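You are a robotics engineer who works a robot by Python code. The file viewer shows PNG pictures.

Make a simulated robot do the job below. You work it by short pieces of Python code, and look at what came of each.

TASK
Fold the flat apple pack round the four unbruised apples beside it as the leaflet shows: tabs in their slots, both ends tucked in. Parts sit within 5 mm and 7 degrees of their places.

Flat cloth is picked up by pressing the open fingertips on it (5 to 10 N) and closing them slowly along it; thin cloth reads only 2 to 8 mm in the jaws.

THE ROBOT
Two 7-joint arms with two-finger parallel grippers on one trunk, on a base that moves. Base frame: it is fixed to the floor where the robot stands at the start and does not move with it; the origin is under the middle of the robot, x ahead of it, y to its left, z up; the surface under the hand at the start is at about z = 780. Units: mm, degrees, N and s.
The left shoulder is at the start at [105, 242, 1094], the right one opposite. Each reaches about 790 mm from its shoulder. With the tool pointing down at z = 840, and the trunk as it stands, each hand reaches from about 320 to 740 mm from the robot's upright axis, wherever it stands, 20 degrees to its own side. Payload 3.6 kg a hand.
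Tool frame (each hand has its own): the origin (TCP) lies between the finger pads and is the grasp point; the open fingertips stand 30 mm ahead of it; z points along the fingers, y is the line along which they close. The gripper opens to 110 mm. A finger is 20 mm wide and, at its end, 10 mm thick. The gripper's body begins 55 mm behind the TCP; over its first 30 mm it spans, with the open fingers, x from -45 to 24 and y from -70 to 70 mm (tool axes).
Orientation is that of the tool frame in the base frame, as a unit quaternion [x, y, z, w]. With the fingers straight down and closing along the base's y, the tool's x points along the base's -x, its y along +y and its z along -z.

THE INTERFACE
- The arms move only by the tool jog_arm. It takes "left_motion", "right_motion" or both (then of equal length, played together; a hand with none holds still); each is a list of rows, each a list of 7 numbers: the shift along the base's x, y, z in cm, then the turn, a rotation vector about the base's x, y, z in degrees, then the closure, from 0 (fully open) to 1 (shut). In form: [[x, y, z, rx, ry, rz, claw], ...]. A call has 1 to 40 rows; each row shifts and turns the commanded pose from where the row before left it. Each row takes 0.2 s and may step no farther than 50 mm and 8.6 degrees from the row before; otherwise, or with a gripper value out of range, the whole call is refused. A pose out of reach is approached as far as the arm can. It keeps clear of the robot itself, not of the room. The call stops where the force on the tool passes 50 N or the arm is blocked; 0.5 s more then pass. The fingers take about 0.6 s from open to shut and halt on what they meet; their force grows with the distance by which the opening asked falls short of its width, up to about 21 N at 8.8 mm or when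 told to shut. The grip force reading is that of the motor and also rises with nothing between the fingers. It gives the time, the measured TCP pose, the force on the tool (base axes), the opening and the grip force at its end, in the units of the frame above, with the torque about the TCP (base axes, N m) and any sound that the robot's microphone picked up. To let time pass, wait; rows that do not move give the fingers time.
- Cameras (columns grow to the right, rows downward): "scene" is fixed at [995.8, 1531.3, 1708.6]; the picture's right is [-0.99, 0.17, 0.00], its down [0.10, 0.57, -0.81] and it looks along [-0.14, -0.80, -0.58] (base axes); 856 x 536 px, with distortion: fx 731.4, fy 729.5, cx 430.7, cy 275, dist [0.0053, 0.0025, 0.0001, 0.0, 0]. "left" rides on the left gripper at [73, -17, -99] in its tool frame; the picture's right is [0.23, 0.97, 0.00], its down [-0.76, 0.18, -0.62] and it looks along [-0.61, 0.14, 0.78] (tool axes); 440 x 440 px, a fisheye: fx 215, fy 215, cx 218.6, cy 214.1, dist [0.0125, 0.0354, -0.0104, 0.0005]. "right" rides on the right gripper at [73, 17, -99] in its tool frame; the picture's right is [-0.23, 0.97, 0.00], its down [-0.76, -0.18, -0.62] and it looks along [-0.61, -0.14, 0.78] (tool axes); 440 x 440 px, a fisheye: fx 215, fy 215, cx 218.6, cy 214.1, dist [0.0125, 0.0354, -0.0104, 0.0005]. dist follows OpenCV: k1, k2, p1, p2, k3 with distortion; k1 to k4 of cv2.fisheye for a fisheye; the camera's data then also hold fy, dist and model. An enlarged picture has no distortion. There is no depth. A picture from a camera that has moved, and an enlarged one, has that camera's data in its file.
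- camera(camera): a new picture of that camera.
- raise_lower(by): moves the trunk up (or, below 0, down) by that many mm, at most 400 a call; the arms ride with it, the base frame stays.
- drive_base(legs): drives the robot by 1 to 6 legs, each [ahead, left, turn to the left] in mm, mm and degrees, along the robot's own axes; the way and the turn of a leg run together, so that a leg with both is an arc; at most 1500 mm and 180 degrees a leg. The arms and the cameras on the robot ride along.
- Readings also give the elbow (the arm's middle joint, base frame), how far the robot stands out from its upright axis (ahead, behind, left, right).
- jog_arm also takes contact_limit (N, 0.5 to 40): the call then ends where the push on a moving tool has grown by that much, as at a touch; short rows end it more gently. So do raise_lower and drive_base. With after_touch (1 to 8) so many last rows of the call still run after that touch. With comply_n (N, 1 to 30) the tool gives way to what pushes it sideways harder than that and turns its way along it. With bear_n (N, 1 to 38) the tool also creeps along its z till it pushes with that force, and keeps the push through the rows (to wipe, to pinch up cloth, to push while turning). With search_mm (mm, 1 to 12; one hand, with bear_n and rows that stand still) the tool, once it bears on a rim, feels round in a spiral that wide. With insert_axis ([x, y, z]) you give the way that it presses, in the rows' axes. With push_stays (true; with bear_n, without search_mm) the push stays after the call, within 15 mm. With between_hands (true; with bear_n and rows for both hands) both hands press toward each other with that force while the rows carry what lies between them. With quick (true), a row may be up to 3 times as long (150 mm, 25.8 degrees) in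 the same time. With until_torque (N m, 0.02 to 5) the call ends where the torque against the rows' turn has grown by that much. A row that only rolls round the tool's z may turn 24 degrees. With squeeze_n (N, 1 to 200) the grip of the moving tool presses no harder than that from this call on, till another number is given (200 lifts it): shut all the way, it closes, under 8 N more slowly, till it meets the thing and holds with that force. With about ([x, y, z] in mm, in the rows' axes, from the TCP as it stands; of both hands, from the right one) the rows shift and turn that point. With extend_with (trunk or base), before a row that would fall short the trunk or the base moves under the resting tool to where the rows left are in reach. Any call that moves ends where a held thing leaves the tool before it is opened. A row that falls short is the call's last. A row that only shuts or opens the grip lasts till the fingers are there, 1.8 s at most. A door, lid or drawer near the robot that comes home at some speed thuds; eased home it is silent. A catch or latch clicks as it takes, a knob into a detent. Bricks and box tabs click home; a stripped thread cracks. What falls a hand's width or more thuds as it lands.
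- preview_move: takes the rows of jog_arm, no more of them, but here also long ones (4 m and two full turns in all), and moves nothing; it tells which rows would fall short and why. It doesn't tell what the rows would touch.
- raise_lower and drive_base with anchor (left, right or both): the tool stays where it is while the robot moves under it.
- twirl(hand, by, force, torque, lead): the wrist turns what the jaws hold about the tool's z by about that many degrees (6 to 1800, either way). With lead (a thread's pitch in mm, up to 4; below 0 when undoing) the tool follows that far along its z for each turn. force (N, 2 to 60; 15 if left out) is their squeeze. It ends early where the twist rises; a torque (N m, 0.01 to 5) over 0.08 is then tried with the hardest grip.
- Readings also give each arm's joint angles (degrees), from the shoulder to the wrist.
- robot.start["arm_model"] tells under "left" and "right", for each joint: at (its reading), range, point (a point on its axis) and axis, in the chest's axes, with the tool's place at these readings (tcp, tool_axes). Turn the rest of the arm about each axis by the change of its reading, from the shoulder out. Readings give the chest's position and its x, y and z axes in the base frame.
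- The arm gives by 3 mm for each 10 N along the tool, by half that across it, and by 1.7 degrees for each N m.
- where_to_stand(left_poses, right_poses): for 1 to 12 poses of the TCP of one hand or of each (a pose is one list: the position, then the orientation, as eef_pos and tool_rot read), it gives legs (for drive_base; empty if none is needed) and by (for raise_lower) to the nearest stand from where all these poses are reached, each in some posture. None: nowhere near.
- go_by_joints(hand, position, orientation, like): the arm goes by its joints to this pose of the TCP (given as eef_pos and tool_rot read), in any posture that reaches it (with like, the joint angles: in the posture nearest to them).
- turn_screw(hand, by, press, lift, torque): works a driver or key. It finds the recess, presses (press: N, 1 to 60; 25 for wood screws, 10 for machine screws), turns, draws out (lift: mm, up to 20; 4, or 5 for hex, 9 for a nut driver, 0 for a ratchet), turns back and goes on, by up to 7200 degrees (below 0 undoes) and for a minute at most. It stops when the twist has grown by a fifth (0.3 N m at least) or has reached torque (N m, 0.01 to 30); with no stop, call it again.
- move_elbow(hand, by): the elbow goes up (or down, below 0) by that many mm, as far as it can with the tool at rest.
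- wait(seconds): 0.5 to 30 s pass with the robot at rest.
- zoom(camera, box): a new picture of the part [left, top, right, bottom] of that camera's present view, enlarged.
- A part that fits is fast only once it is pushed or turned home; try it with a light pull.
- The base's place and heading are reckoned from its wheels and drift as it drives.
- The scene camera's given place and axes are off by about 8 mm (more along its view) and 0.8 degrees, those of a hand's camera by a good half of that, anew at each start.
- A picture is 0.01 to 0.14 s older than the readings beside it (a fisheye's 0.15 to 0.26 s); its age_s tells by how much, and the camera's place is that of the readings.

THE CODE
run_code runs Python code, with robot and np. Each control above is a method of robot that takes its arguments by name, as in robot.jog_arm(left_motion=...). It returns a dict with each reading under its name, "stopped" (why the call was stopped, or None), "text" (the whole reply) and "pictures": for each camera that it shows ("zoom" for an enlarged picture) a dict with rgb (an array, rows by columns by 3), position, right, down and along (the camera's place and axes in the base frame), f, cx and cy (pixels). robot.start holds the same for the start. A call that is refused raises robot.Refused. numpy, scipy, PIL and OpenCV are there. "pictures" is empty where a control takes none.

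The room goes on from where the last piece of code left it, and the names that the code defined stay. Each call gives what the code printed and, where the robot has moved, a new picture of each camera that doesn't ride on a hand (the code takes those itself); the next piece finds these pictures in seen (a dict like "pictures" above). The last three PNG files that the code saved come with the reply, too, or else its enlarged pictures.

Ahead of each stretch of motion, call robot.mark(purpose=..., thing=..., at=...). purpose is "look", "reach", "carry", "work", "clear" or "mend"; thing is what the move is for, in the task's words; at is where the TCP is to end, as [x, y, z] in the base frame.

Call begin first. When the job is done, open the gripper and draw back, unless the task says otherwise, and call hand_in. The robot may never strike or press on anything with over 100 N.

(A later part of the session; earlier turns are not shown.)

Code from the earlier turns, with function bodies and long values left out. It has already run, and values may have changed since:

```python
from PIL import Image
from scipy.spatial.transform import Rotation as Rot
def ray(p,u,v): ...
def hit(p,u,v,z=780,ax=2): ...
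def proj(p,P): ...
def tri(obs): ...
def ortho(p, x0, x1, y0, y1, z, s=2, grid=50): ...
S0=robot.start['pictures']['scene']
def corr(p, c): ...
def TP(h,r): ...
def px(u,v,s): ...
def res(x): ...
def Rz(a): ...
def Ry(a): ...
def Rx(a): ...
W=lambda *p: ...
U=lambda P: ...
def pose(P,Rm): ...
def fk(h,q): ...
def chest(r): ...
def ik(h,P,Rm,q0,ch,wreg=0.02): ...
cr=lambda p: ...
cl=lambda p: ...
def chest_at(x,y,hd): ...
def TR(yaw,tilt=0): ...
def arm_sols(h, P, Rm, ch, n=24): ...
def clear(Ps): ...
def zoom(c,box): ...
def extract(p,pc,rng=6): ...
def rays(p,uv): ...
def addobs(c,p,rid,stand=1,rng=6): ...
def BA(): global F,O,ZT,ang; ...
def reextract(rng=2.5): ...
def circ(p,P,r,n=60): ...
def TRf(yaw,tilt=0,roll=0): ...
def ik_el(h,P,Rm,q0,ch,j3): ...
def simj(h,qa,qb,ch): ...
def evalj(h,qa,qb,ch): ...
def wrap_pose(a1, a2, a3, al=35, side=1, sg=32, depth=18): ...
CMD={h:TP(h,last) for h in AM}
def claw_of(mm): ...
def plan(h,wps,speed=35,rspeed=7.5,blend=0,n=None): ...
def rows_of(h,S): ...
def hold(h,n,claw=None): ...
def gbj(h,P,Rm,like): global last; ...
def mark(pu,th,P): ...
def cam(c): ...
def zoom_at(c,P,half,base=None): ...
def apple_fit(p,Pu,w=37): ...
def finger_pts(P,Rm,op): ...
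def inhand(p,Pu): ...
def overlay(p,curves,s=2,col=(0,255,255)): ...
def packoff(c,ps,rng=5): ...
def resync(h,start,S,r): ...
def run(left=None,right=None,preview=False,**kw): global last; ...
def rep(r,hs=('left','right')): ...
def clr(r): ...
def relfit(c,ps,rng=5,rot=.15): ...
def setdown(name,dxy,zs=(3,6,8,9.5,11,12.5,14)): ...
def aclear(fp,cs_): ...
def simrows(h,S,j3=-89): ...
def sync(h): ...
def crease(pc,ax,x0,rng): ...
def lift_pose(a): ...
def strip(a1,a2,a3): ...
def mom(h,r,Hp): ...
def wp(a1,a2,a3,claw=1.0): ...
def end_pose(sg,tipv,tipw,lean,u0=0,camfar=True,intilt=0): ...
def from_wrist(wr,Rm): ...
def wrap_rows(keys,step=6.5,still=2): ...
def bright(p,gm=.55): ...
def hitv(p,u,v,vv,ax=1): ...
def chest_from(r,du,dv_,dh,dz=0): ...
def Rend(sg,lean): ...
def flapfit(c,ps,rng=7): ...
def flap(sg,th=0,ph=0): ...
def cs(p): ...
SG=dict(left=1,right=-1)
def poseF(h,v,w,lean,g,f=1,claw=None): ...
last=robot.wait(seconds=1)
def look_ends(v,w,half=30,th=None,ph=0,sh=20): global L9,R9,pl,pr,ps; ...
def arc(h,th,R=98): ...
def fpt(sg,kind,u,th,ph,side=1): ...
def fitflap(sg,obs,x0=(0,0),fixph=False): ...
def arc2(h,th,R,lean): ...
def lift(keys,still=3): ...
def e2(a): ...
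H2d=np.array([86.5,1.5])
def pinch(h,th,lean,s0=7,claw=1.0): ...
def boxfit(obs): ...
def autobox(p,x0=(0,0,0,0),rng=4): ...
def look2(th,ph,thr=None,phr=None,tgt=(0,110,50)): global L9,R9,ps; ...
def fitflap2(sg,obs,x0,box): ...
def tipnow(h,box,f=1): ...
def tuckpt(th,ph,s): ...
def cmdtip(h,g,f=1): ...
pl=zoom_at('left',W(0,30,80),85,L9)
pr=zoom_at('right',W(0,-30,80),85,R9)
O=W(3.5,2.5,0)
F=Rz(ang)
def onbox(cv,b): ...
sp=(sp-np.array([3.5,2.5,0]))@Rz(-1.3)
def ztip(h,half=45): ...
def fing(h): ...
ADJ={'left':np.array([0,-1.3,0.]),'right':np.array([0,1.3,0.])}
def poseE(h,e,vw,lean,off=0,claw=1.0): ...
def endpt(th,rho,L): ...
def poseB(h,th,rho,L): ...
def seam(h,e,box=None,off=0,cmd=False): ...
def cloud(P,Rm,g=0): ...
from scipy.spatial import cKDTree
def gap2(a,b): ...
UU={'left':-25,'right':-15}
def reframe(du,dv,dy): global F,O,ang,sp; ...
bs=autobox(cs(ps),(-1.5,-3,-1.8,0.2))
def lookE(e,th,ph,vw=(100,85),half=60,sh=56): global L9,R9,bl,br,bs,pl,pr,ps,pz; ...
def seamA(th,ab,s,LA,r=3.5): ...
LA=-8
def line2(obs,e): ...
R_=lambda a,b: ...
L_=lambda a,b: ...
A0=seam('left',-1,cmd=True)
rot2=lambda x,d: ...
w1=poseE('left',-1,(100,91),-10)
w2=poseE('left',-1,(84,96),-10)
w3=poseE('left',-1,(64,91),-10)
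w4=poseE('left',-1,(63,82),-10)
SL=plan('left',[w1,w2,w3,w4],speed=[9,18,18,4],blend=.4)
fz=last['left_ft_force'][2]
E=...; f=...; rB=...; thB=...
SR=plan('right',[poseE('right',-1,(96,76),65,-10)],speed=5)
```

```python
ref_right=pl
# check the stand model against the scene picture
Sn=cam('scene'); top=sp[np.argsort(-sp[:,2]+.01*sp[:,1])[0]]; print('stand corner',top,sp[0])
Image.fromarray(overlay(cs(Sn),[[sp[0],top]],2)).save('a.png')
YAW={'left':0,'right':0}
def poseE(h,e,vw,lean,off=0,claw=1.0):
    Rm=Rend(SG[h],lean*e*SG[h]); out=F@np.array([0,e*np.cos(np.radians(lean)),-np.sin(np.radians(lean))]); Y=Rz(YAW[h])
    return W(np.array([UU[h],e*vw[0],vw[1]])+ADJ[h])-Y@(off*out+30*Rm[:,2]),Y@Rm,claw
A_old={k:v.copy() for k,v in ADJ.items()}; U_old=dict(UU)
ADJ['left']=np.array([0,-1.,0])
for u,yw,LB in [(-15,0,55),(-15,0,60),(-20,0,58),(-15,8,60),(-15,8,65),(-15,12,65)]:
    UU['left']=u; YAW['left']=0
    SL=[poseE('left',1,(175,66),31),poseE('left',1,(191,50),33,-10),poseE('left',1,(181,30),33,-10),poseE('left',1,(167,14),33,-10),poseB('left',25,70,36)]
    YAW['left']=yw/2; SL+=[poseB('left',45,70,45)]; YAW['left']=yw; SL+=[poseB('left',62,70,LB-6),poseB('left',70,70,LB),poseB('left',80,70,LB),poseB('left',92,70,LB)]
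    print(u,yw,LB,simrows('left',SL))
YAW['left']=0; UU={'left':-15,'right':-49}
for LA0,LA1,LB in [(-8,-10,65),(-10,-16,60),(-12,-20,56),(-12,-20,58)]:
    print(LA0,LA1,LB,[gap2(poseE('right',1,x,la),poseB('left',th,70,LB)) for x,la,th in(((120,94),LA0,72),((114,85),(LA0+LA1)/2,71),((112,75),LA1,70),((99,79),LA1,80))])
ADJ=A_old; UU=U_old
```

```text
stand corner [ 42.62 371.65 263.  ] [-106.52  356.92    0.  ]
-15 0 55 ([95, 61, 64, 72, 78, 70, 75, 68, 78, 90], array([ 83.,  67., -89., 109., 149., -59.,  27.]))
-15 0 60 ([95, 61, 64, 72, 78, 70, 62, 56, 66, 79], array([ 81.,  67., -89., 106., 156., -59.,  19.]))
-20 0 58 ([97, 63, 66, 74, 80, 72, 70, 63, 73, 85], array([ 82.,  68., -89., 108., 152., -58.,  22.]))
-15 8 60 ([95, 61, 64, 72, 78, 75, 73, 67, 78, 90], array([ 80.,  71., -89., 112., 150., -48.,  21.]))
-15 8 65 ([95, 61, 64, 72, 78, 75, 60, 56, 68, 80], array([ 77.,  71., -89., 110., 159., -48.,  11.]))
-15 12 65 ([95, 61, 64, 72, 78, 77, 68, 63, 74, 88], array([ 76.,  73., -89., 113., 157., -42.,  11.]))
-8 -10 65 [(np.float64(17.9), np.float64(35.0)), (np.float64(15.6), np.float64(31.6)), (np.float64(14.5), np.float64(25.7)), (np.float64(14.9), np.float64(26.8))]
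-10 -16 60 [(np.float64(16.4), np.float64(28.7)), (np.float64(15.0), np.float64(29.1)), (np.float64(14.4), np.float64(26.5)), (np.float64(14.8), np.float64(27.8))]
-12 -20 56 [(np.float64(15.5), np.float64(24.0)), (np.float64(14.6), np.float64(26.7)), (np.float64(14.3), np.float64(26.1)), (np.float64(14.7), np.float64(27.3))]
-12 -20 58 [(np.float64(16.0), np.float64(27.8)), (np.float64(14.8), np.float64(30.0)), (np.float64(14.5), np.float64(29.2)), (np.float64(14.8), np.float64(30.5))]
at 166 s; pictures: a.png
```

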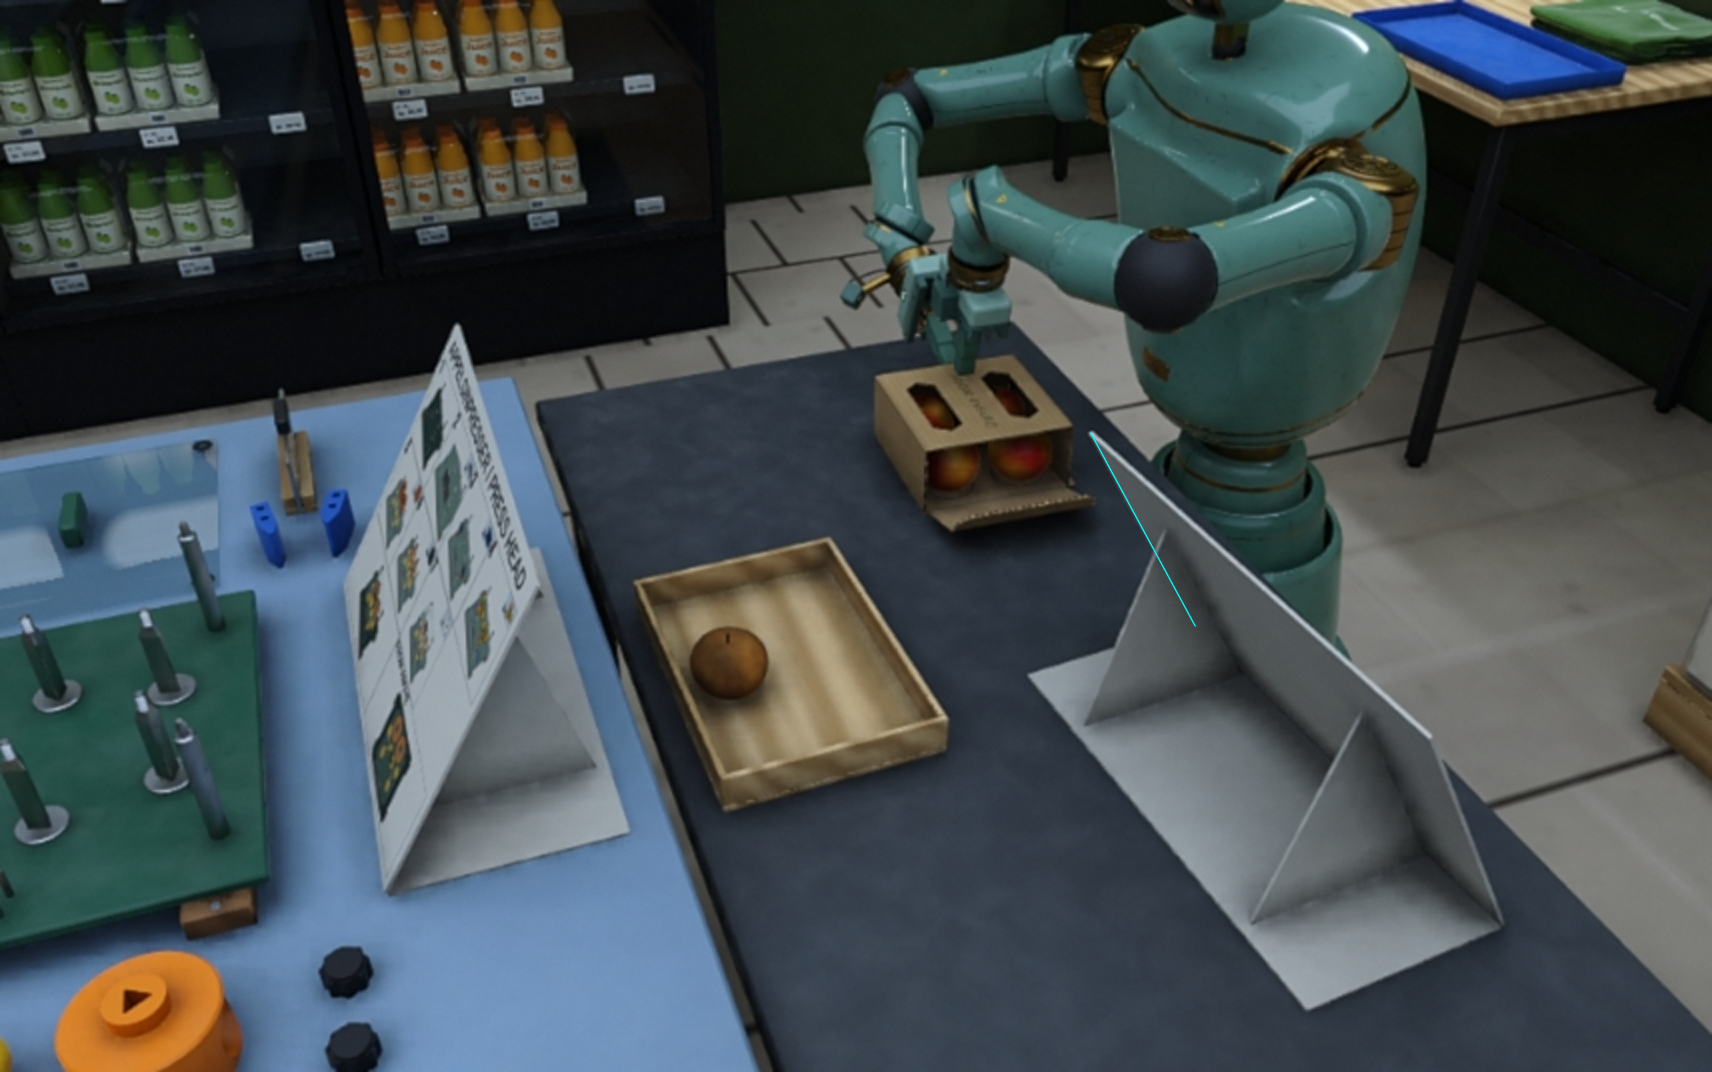

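```python
PIT={'left':0,'right':0}
def poseE(h,e,vw,lean,off=0,claw=1.0,u=None,pit=None):
    Rm=Rend(SG[h],lean*e*SG[h]); out=F@np.array([0,e*np.cos(np.radians(lean)),-np.sin(np.radians(lean))])
    ax=np.cross(Rm[:,2],F[:,0]); Rm=Rot.from_rotvec(ax*np.radians(PIT[h] if pit is None else pit)).as_matrix()@Rm
    return W(np.array([UU[h] if u is None else u,e*vw[0],vw[1]])+ADJ[h])-off*out-30*Rm[:,2],Rm,claw
w0=poseE('left',-1,(60,96),-10,u=-14)
ADJ['left']=np.array([0,-.5,0]); UU={'left':-15,'right':-49}; PIT['left']=8
SL=plan('left',[w0,poseE('left',1,(0,108),15,pit=3),poseE('left',1,(105,103),22,pit=7),poseE('left',1,(176,70),28),poseE('left',1,(186,50),32,-10),poseE('left',1,(179,32),35,-10),poseE('left',1,(165,16),36,-10)],speed=[12,36,40,32,18,14,9],blend=.5)
SR=plan('right',[poseE('right',-1,(104,104),52,u=-18),poseE('right',-1,(70,118),34,u=-28),poseE('right',1,(10,116),-17,u=-42)],speed=[14,16,20],rspeed=5,blend=.7,n=len(SL))
fl=np.array([W(u,a[0],a[1]) for u in range(-40,10,3) for a in [tuckpt(17.5,46,s) for s in np.linspace(0,23.9,12)]])
bx=np.array([W(u,v,83) for u in range(-88,89,4) for v in np.linspace(-88,88,45)])
print('flap',[round(cKDTree(cloud(s[0],s[1])[0]).query(fl)[0].min()) for s in SL])
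print('top L',[round(cKDTree(np.vstack(cloud(s[0],s[1]))).query(bx)[0].min()) for s in SL])
print('top R',[round(cKDTree(np.vstack(cloud(s[0],s[1]))).query(bx)[0].min()) for s in SR])
print('table',cloud(*SL[-1][:2])[0][:,2].min()-O[2]); print('hands',[int(min(gap2(a,b))) for a,b in zip(SL,SR)])
print(simrows('left',SL+[poseB('left',25,68,38),poseB('left',45,68,47),poseB('left',62,68,55),poseB('left',70,68,60),poseB('left',80,68,60),poseB('left',92,68,60)]))
t=run(SL,SR,preview=True)
```

```text
flap [221, 213, 185, 154, 119, 85, 56, 30, 19, 13, 10, 11, 9, 6, 5]
top L [3, 13, 19, 21, 18, 20, 31, 57, 80, 94, 102, 103, 100, 93, 89]
top R [7, 10, 15, 21, 22, 21, 22, 26, 29, 29, 29, 29, 30, 30, 30]
table 3.118360915785047
hands [25, 38, 70, 105, 140, 170, 193, 213, 226, 225, 217, 201, 181, 162, 152]
([167, 166, 167, 180, 187, 185, 169, 144, 116, 96, 82, 74, 74, 76, 76, 85, 77, 72, 67, 79, 90], array([ 79.,  71., -89., 113., 150., -46.,  16.]))
15 rows: every row is in reach
at 166 s; pictures: scene
```

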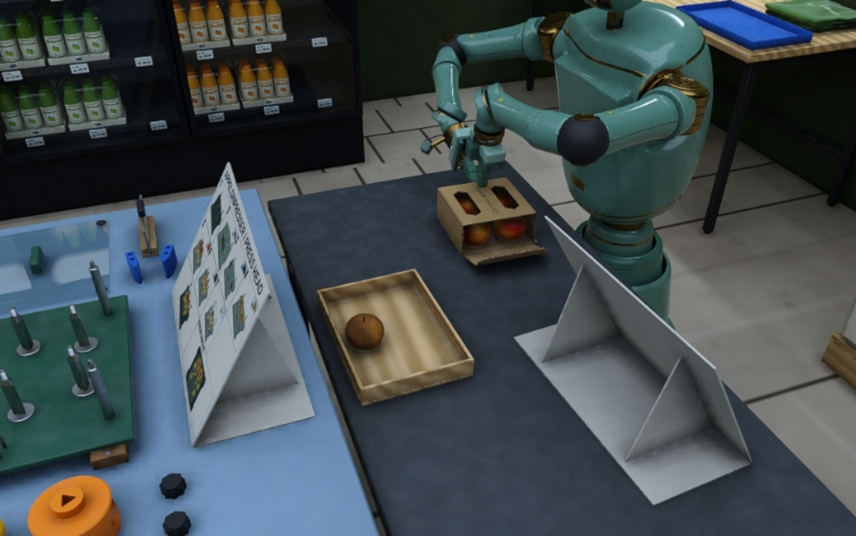

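```python
PIT['left']=10
SL=plan('left',[w0,poseE('left',1,(0,108),15,pit=4),poseE('left',1,(105,103),22,pit=9),poseE('left',1,(176,70),27),poseE('left',1,(186,50),31,-10),poseE('left',1,(179,32),34,-10),poseE('left',1,(165.5,16.3),36,-10)],speed=[11,36,40,32,18,14,9],blend=.5)
SR=plan('right',[poseE('right',-1,(105,104),53,u=-18),poseE('right',-1,(70,118),34,u=-28),poseE('right',1,(10,116),-17,u=-42)],speed=[14,16,20],rspeed=5,blend=.7,n=len(SL))
for j3 in(-80,-100): print(simrows('left',SL[8:]+[poseB('left',25,68,38),poseB('left',45,68,46),poseB('left',62,68,53),poseB('left',70,68,57),poseB('left',80,68,57),poseB('left',92,68,57)],j3))
t=run(SL,SR,preview=True)
if 'every row' in t:
    mark('reach','left end of the apple pack',SL[-1][0]); run(SL+[SL[-1]]*2,SR+[SR[-1]]*2)
    L9=cam('left'); R9=cam('right'); bl=autobox(cl(L9),(3,0,0,0)); br=autobox(cr(R9),(-1,1,-1,0))
    Image.fromarray(np.hstack([overlay(bright(cl(L9),.7),onbox(flap(1,17.5,46),bl),2),overlay(bright(cr(R9),.7),onbox(flap(1,17.5,46),br),2)])).save('b.png')
    pz=zoom_at('scene',W(0,150,40),40,S0); Image.fromarray(overlay(bright(cs(pz),.7),onbox(flap(1,17.5,46),bs),1.7)).save('a.png')
    print(seam('left',1,None,-10),seam('left',1,bl,-10))
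```

```text
([125, 105, 90, 82, 80, 80, 80, 88, 84, 81, 79, 89, 101], array([ 72.,  72., -80., 116., 139., -45.,  25.]))
([125, 105, 90, 82, 80, 80, 80, 88, 84, 81, 79, 89, 102], array([  89.,   72., -100.,  116.,  146.,  -40.,   17.]))
15 rows: every row is in reach
t 169.7 stopped None chest [262.1, -36.5, 1101.4] []
  left uvw [-20.05 190.21  34.54] err [ 0.16 -0.24  0.22] [ 0.09 -0.26  0.17] F [-0.52 -0.94 -0.3 ] M [-2. -1.  0.] open 0.1 16.6 
    q [ 82.  76. -91. 114. 121. -53.  37.] el [-292.  436.  279.]
  right uvw [-41.37   3.1  143.24] err [ 0.63  0.68 -1.45] [-0.04  0.33 -0.2 ] F [-1.19  0.15  0.1 ] M [ 3. -0. -2.] open 0.0 16.8 
    q [ 126.    5. -111.  106.  122.  -59.  -66.] el [ -36. -325.  428.]
box [ 5.2  -0.86 -0.16  0.46] 71 68
box [ 0.72  1.18 -0.04  0.33] 78 64
[165.3  16.5] [165.82  16.65]
at 170 s; pictures: scene, b.png, a.png
```

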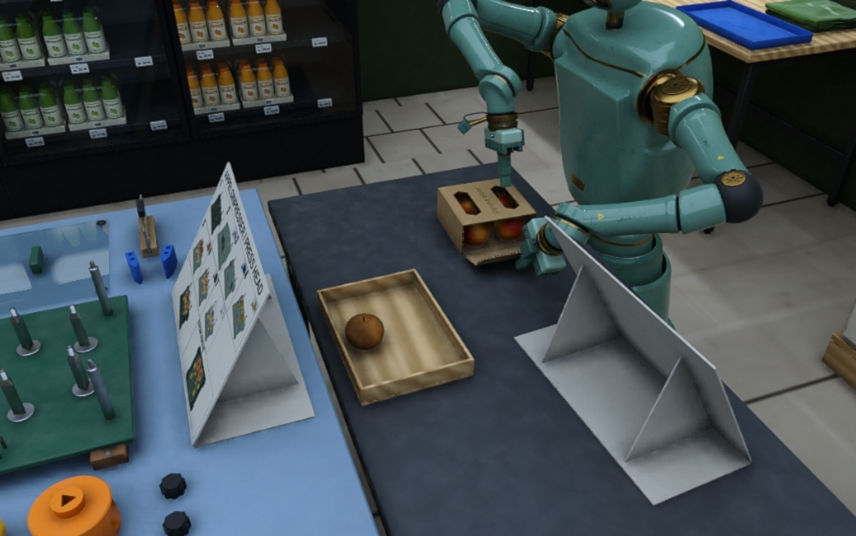

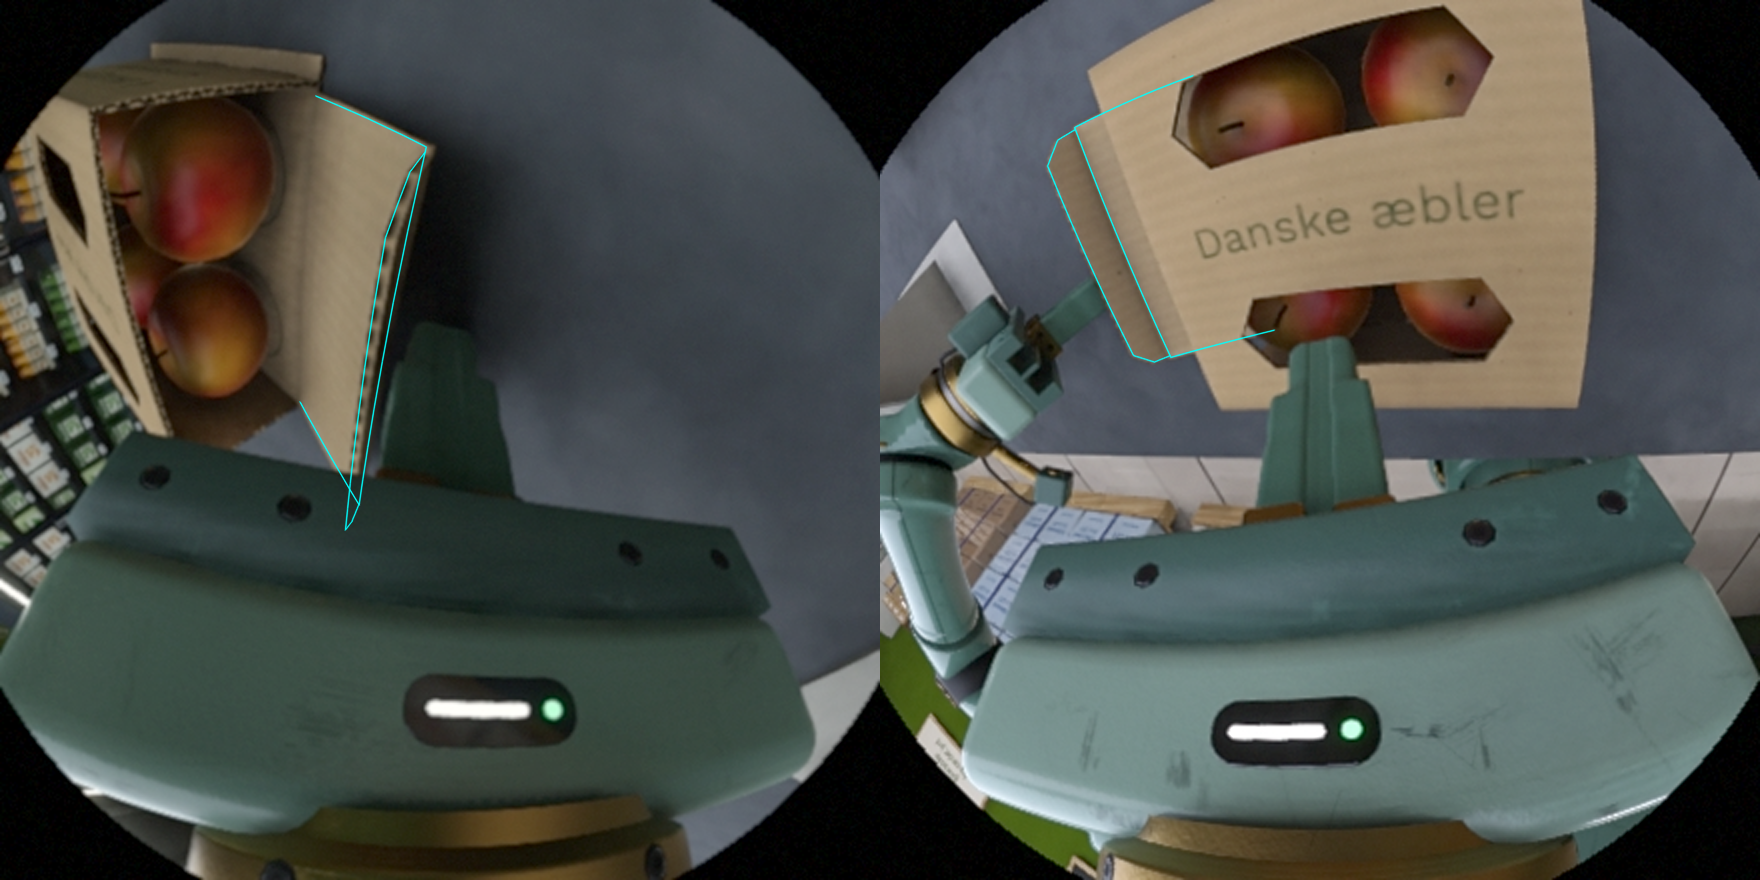

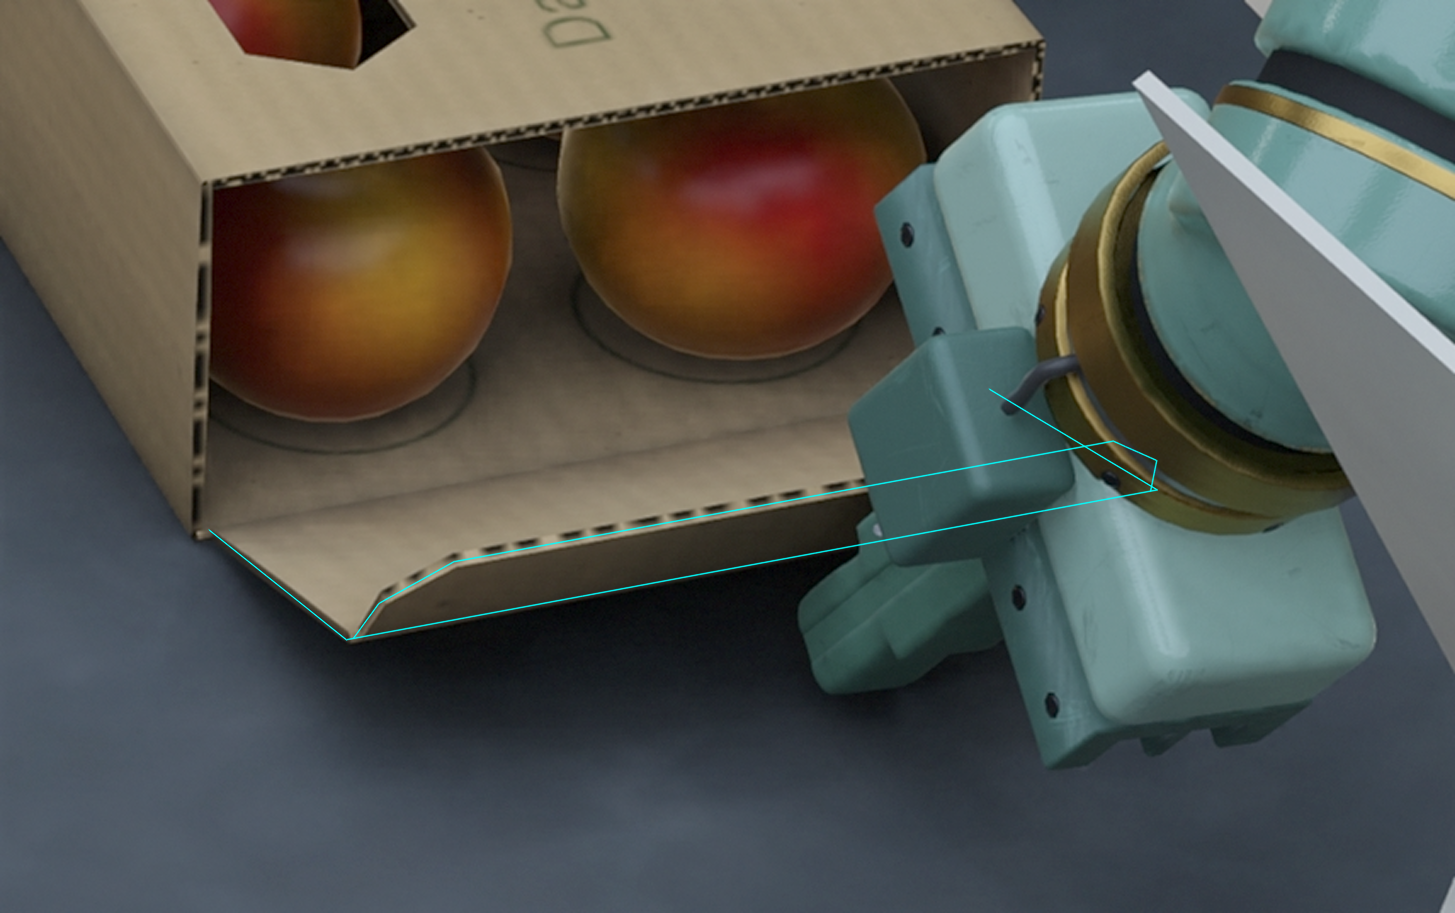

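```python
def rollE(th,L,d=8.3,ph=45.5):
    al=L+th; Ko=H2d+78.1*e2(th)+1.45*e2(th-90)
    if al>=90: return Ko-d*e2(th)
    off=max(0,4.5-(24-d)*np.tan(np.radians(al+ph-90))); return Ko-d*e2(90-L)+off*e2(-L)
E0=rollE(17.3,39); print(E0)
SL=[poseE('left',1,(162,16.2),37.5,-10),poseE('left',1,E0,39,-10)]
f=np.cumsum([.4,.7,1,1,1,1,1,1,1,1,1,.9,.6,.3]); f/=f[-1]
for a in f:
    th=17.3+(70-17.3)*a; L=39+19*a; SL.append(poseE('left',1,rollE(th,L)+.4*a*e2(th),L,-10))
SR=plan('right',[poseE('right',1,(90,115),-13),poseE('right',1,(118,106),-12)],speed=[9,5],blend=.8,n=len(SL))
print([int(min(gap2(a,b))) for a,b in zip(SL,SR)]); print(simrows('left',SL,-90))
t=run(SL,SR,preview=True)
if 'every row' in t:
    mark('work','left end of the apple pack',SL[-1][0]); run(SL+[SL[-1]]*2,SR+[SR[-1]]*2); lookE(1,69.5,45.5)
```

```text
[157.22  16.12]
[147, 135, 126, 117, 108, 99, 90, 81, 70, 62, 55, 47, 38, 31, 25, 22]
([78, 77, 77, 77, 76, 75, 75, 75, 74, 74, 74, 74, 75, 75, 76, 76], array([ 80.,  75., -90., 113., 150., -47.,  14.]))
16 rows: every row is in reach
t 173.4 stopped None chest [262.0, -34.4, 1100.6] []
  left uvw [-18.16 142.89  73.84] err [ 2.05  1.16 -0.31] [-0.14 -0.14  0.23] F [ 0.13  2.6  -0.1 ] M [-2. -1.  0.] open 0.1 16.1 
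    q [ 76.  75. -86. 113. 149. -48.  15.] el [-293.  436.  273.]
  right uvw [-48.55 113.52 135.34] err [ 0.45  0.56 -0.01] [ 0.34  0.36 -0.02] F [-0.72 -0.11 -0.7 ] M [-3. -1.  2.] open 0.0 16.9 
    q [ 122.  -18. -108.   78.  132.  -70.  -67.] el [ -63. -206.  400.]
box [-1.54 -2.44 -0.9   0.53] 89 82
box [ 1.12 -0.03 -2.61  0.3 ] 64 62
A seam cmd [118. 106.] meas [118.73 106.03] cam [120.21 108.65] | B edge cmd [111.87  66.97] meas [113.04  66.75]
left mean F [0.12 2.   0.26]
right mean F [-0.05  0.46 -0.53]
at 173 s; pictures: scene, b.png, c.png, a.png
```

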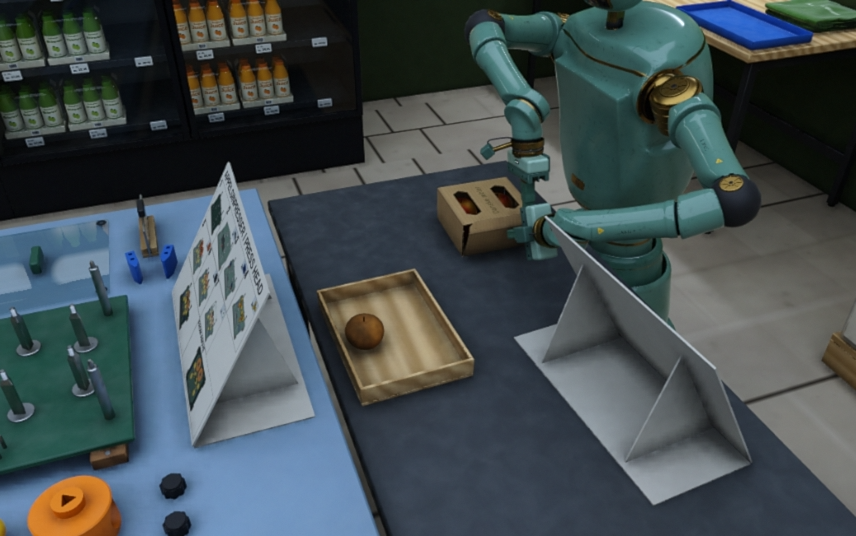

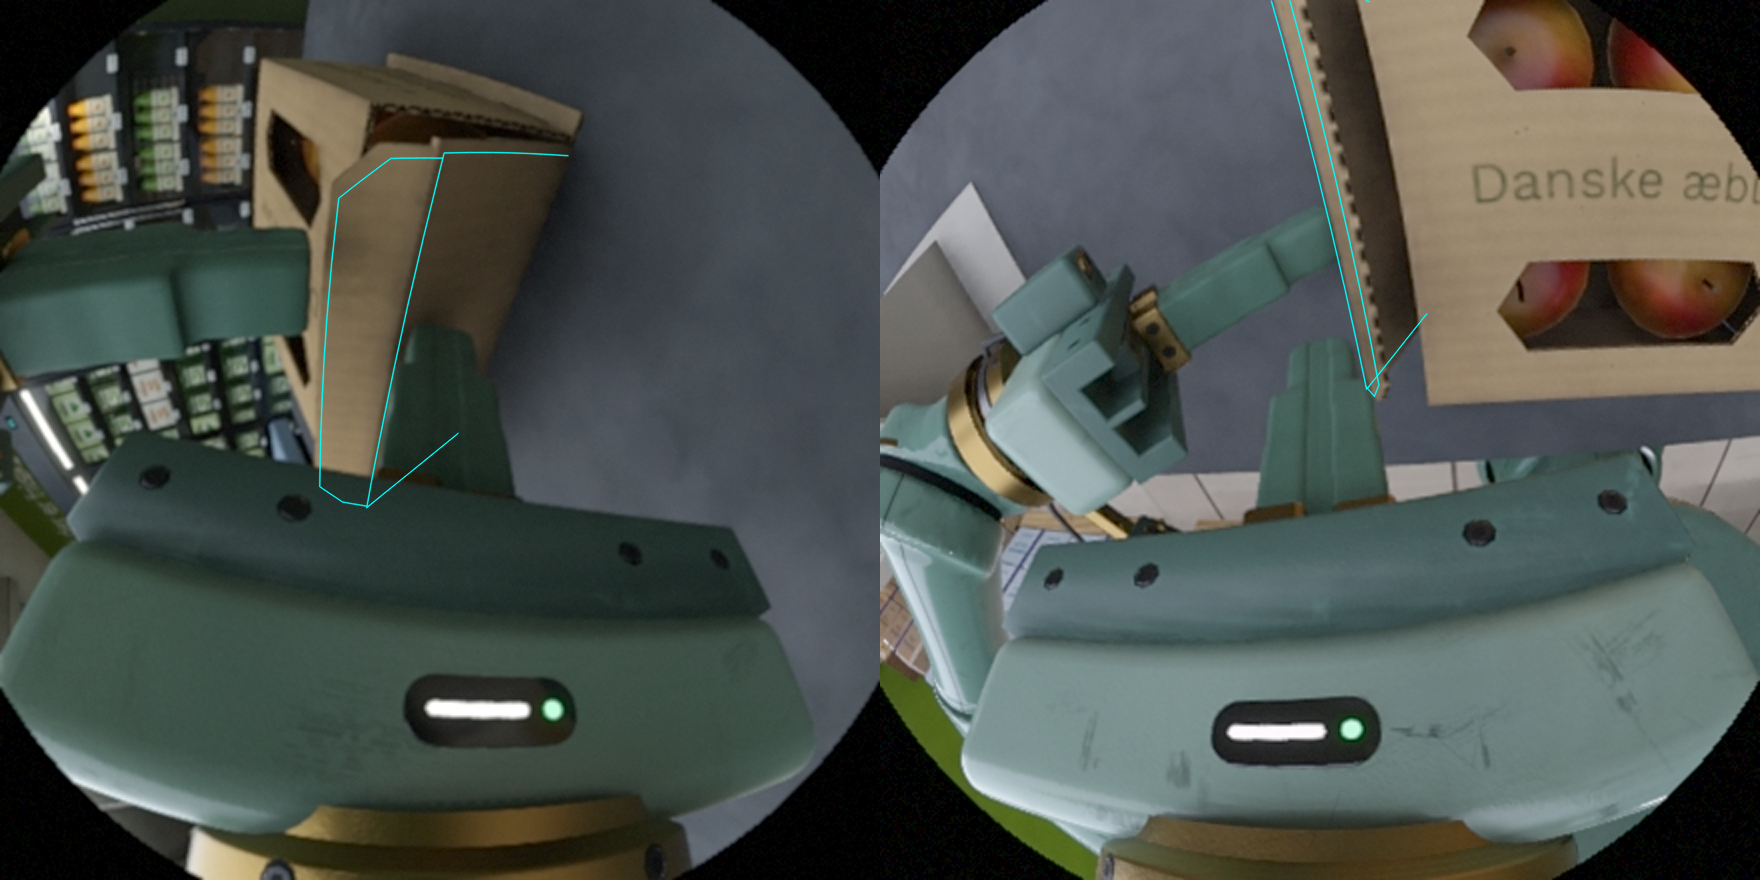

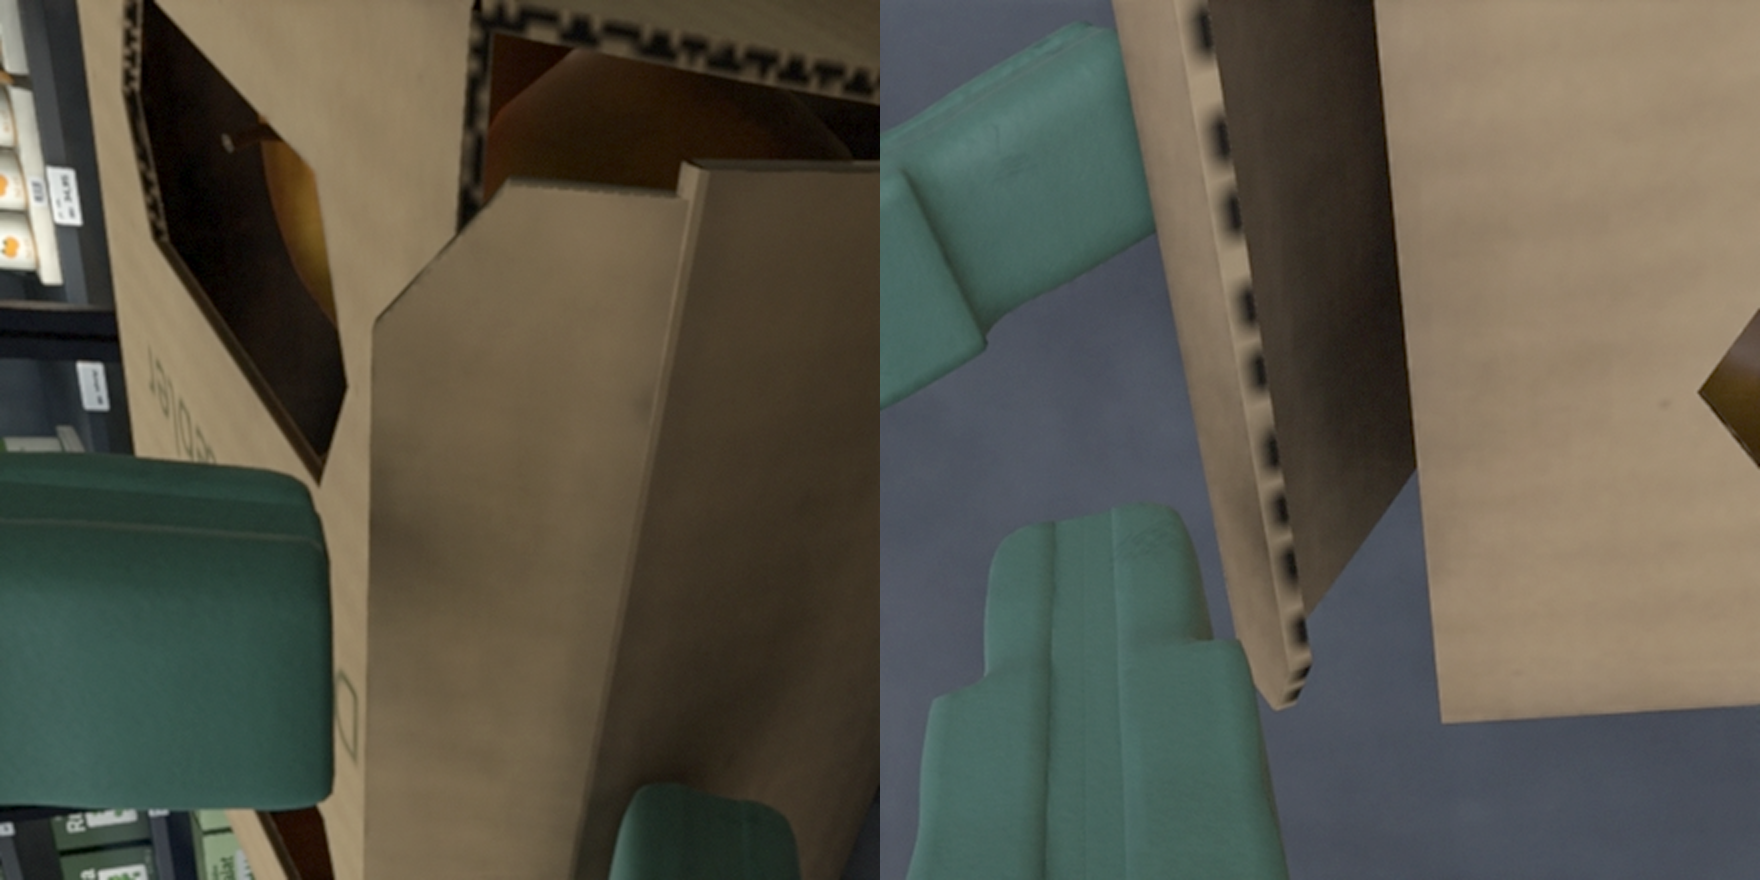

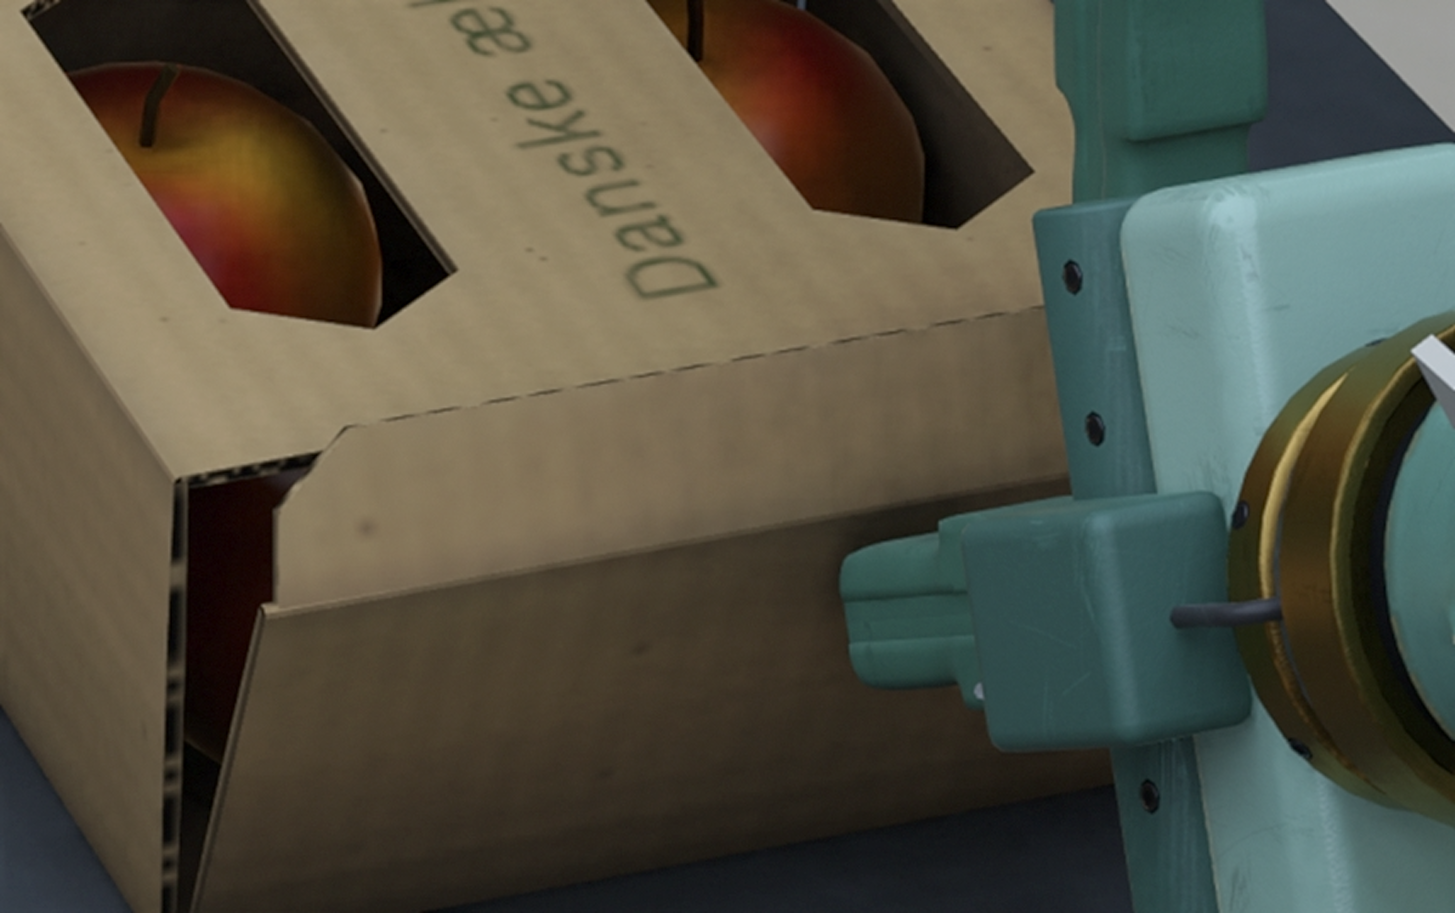

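```python
p=cl(pl); q=cr(pr)
tip=line2([(p,L_(373,326)),(p,L_(365,870)),(q,R_(1173,5)),(q,R_(1293,652))],1)
kn=line2([(p,L_(696,170)),(p,L_(581,870)),(q,R_(1113,5)),(q,R_(1237,635))],1)
edge=line2([(p,L_(473,5)),(p,L_(457,230)),(q,R_(1377,5)),(q,R_(1442,722))],1)
sm=line2([(p,L_(324,530)),(q,R_(1085,516))],1)
d=np.array([86.5,83.05])-edge; print('edge',edge,'tip',tip+d,'kn',kn+d,'seam',sm+d,'raw',sm,'meas',seam('right',1))
k=kn+d-H2d; print('th',np.degrees(np.arctan2(k[1],k[0]))+1.1,np.linalg.norm(k),'abs',np.degrees(np.arctan2(*(tip-kn)[::-1])),np.linalg.norm(tip-kn))
bl=autobox(cl(L9),(2,-2,0,.5))
x=fitflap2(1,[(cs(pz),'knuckle',83.4,px(266,614,1.7),-1),(cs(pz),'tip',67,px(346,428,1.7),-1)],(70,45),bs)
```

```text
edge [85.46 83.88] tip [101.84  96.16] kn [112.36  73.75] seam [118.02 105.77] raw [116.98 106.6 ] meas [118.73 106.03]
th 71.4025193807194 76.73729177102045 abs 115.14391962262393 24.761537138572084
box [ 3.28 -3.25  0.39  0.28] 56 56
th,ph [70.8 52.3 -0.1  0.  -0. ] cost 2.1 sd [0.6 4. ]
at 173 s; pictures: none, as the robot has not moved
```

```python
ADJ['right']=np.array([0,1.3,-.3]); ADJ['left']=np.array([0,-.5,0])
E=seam('left',1,None,-10,True)-H2d; thB=np.degrees(np.arctan2(E[1],E[0]))+1.22; rB=np.linalg.norm(E); print(thB,rB,np.linalg.norm(poseB('left',thB,rB,58)[0]-CMD['left'][0]))
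SR=plan('right',[poseE('right',1,(119,95),-13),poseE('right',1,seamA(71.4,112,17.3,-13.5)-[0,.5],-13.5)],speed=[6,3.5],blend=.4)
SL=[(CMD['left'][0],CMD['left'][1],1.0)]*len(SR)
f=np.cumsum([1,1,1,1,1,1,1,1,1,.8,.5]); f/=f[-1]
for a in f:
    la=-13.5-5.5*a; x=seamA(71.4-2.7*a,112+60*a,17.3-6.3*a,la)-[0,.5+2.5*a]
    SR.append(poseE('right',1,x,la)); SL.append(poseB('left',thB-2.7*a,rB,58))
print(x,[tuple(map(int,gap2(a,b))) for a,b in list(zip(SL,SR))[::2]],simrows('left',SL[-1:],-86))
t=run(SL,SR,preview=True)
if 'every row' in t:
    mark('work','tuck flap of the left end',SR[-1][0]); run(SL+[SL[-1]]*2,SR+[SR[-1]]*2)
    lookE(1,68.5,106,vw=(100,78))
```

```text
70.03670842753158 70.2149734743239 0.016691045712489274
[111.74  76.  ] [(20, 28), (13, 30), (12, 30), (12, 31), (12, 32), (12, 32), (12, 31), (13, 31)] ([73], array([ 76.,  75., -86., 113., 149., -48.,  15.]))
16 rows: every row is in reach
t 177.0 stopped None chest [261.7, -34.5, 1100.7] []
  left uvw [-19.08 145.93  73.54] err [1.13 1.13 0.65] [-0.14 -0.1   0.08] F [-0.08  2.53 -0.2 ] M [ 2. -0.  0.] open 0.1 16.6 
    q [ 76.  75. -86. 112. 150. -48.  15.] el [-293.  431.  267.]
  right uvw [-47.62 103.52 105.74] err [1.38 0.25 1.68] [ 0.17  0.29 -0.06] F [0.62 0.93 6.  ] M [ 3. -1.  1.] open 0.0 17.5 
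    q [ 118.  -12. -110.   86.  120.  -58.  -66.] el [ -44. -231.  384.]
box [-0.44  0.69  1.02  0.55] 95 94
box [-0.2   0.99 -0.95  0.34] 49 48
A seam cmd [111.74  76.  ] meas [112.07  77.7 ] cam [112.67  78.35] | B edge cmd [114.94  65.72] meas [116.06  66.45]
left mean F [0.01 2.02 0.68]
right mean F [0.94 0.92 4.14]
at 177 s; pictures: scene, b.png, c.png, a.png
```

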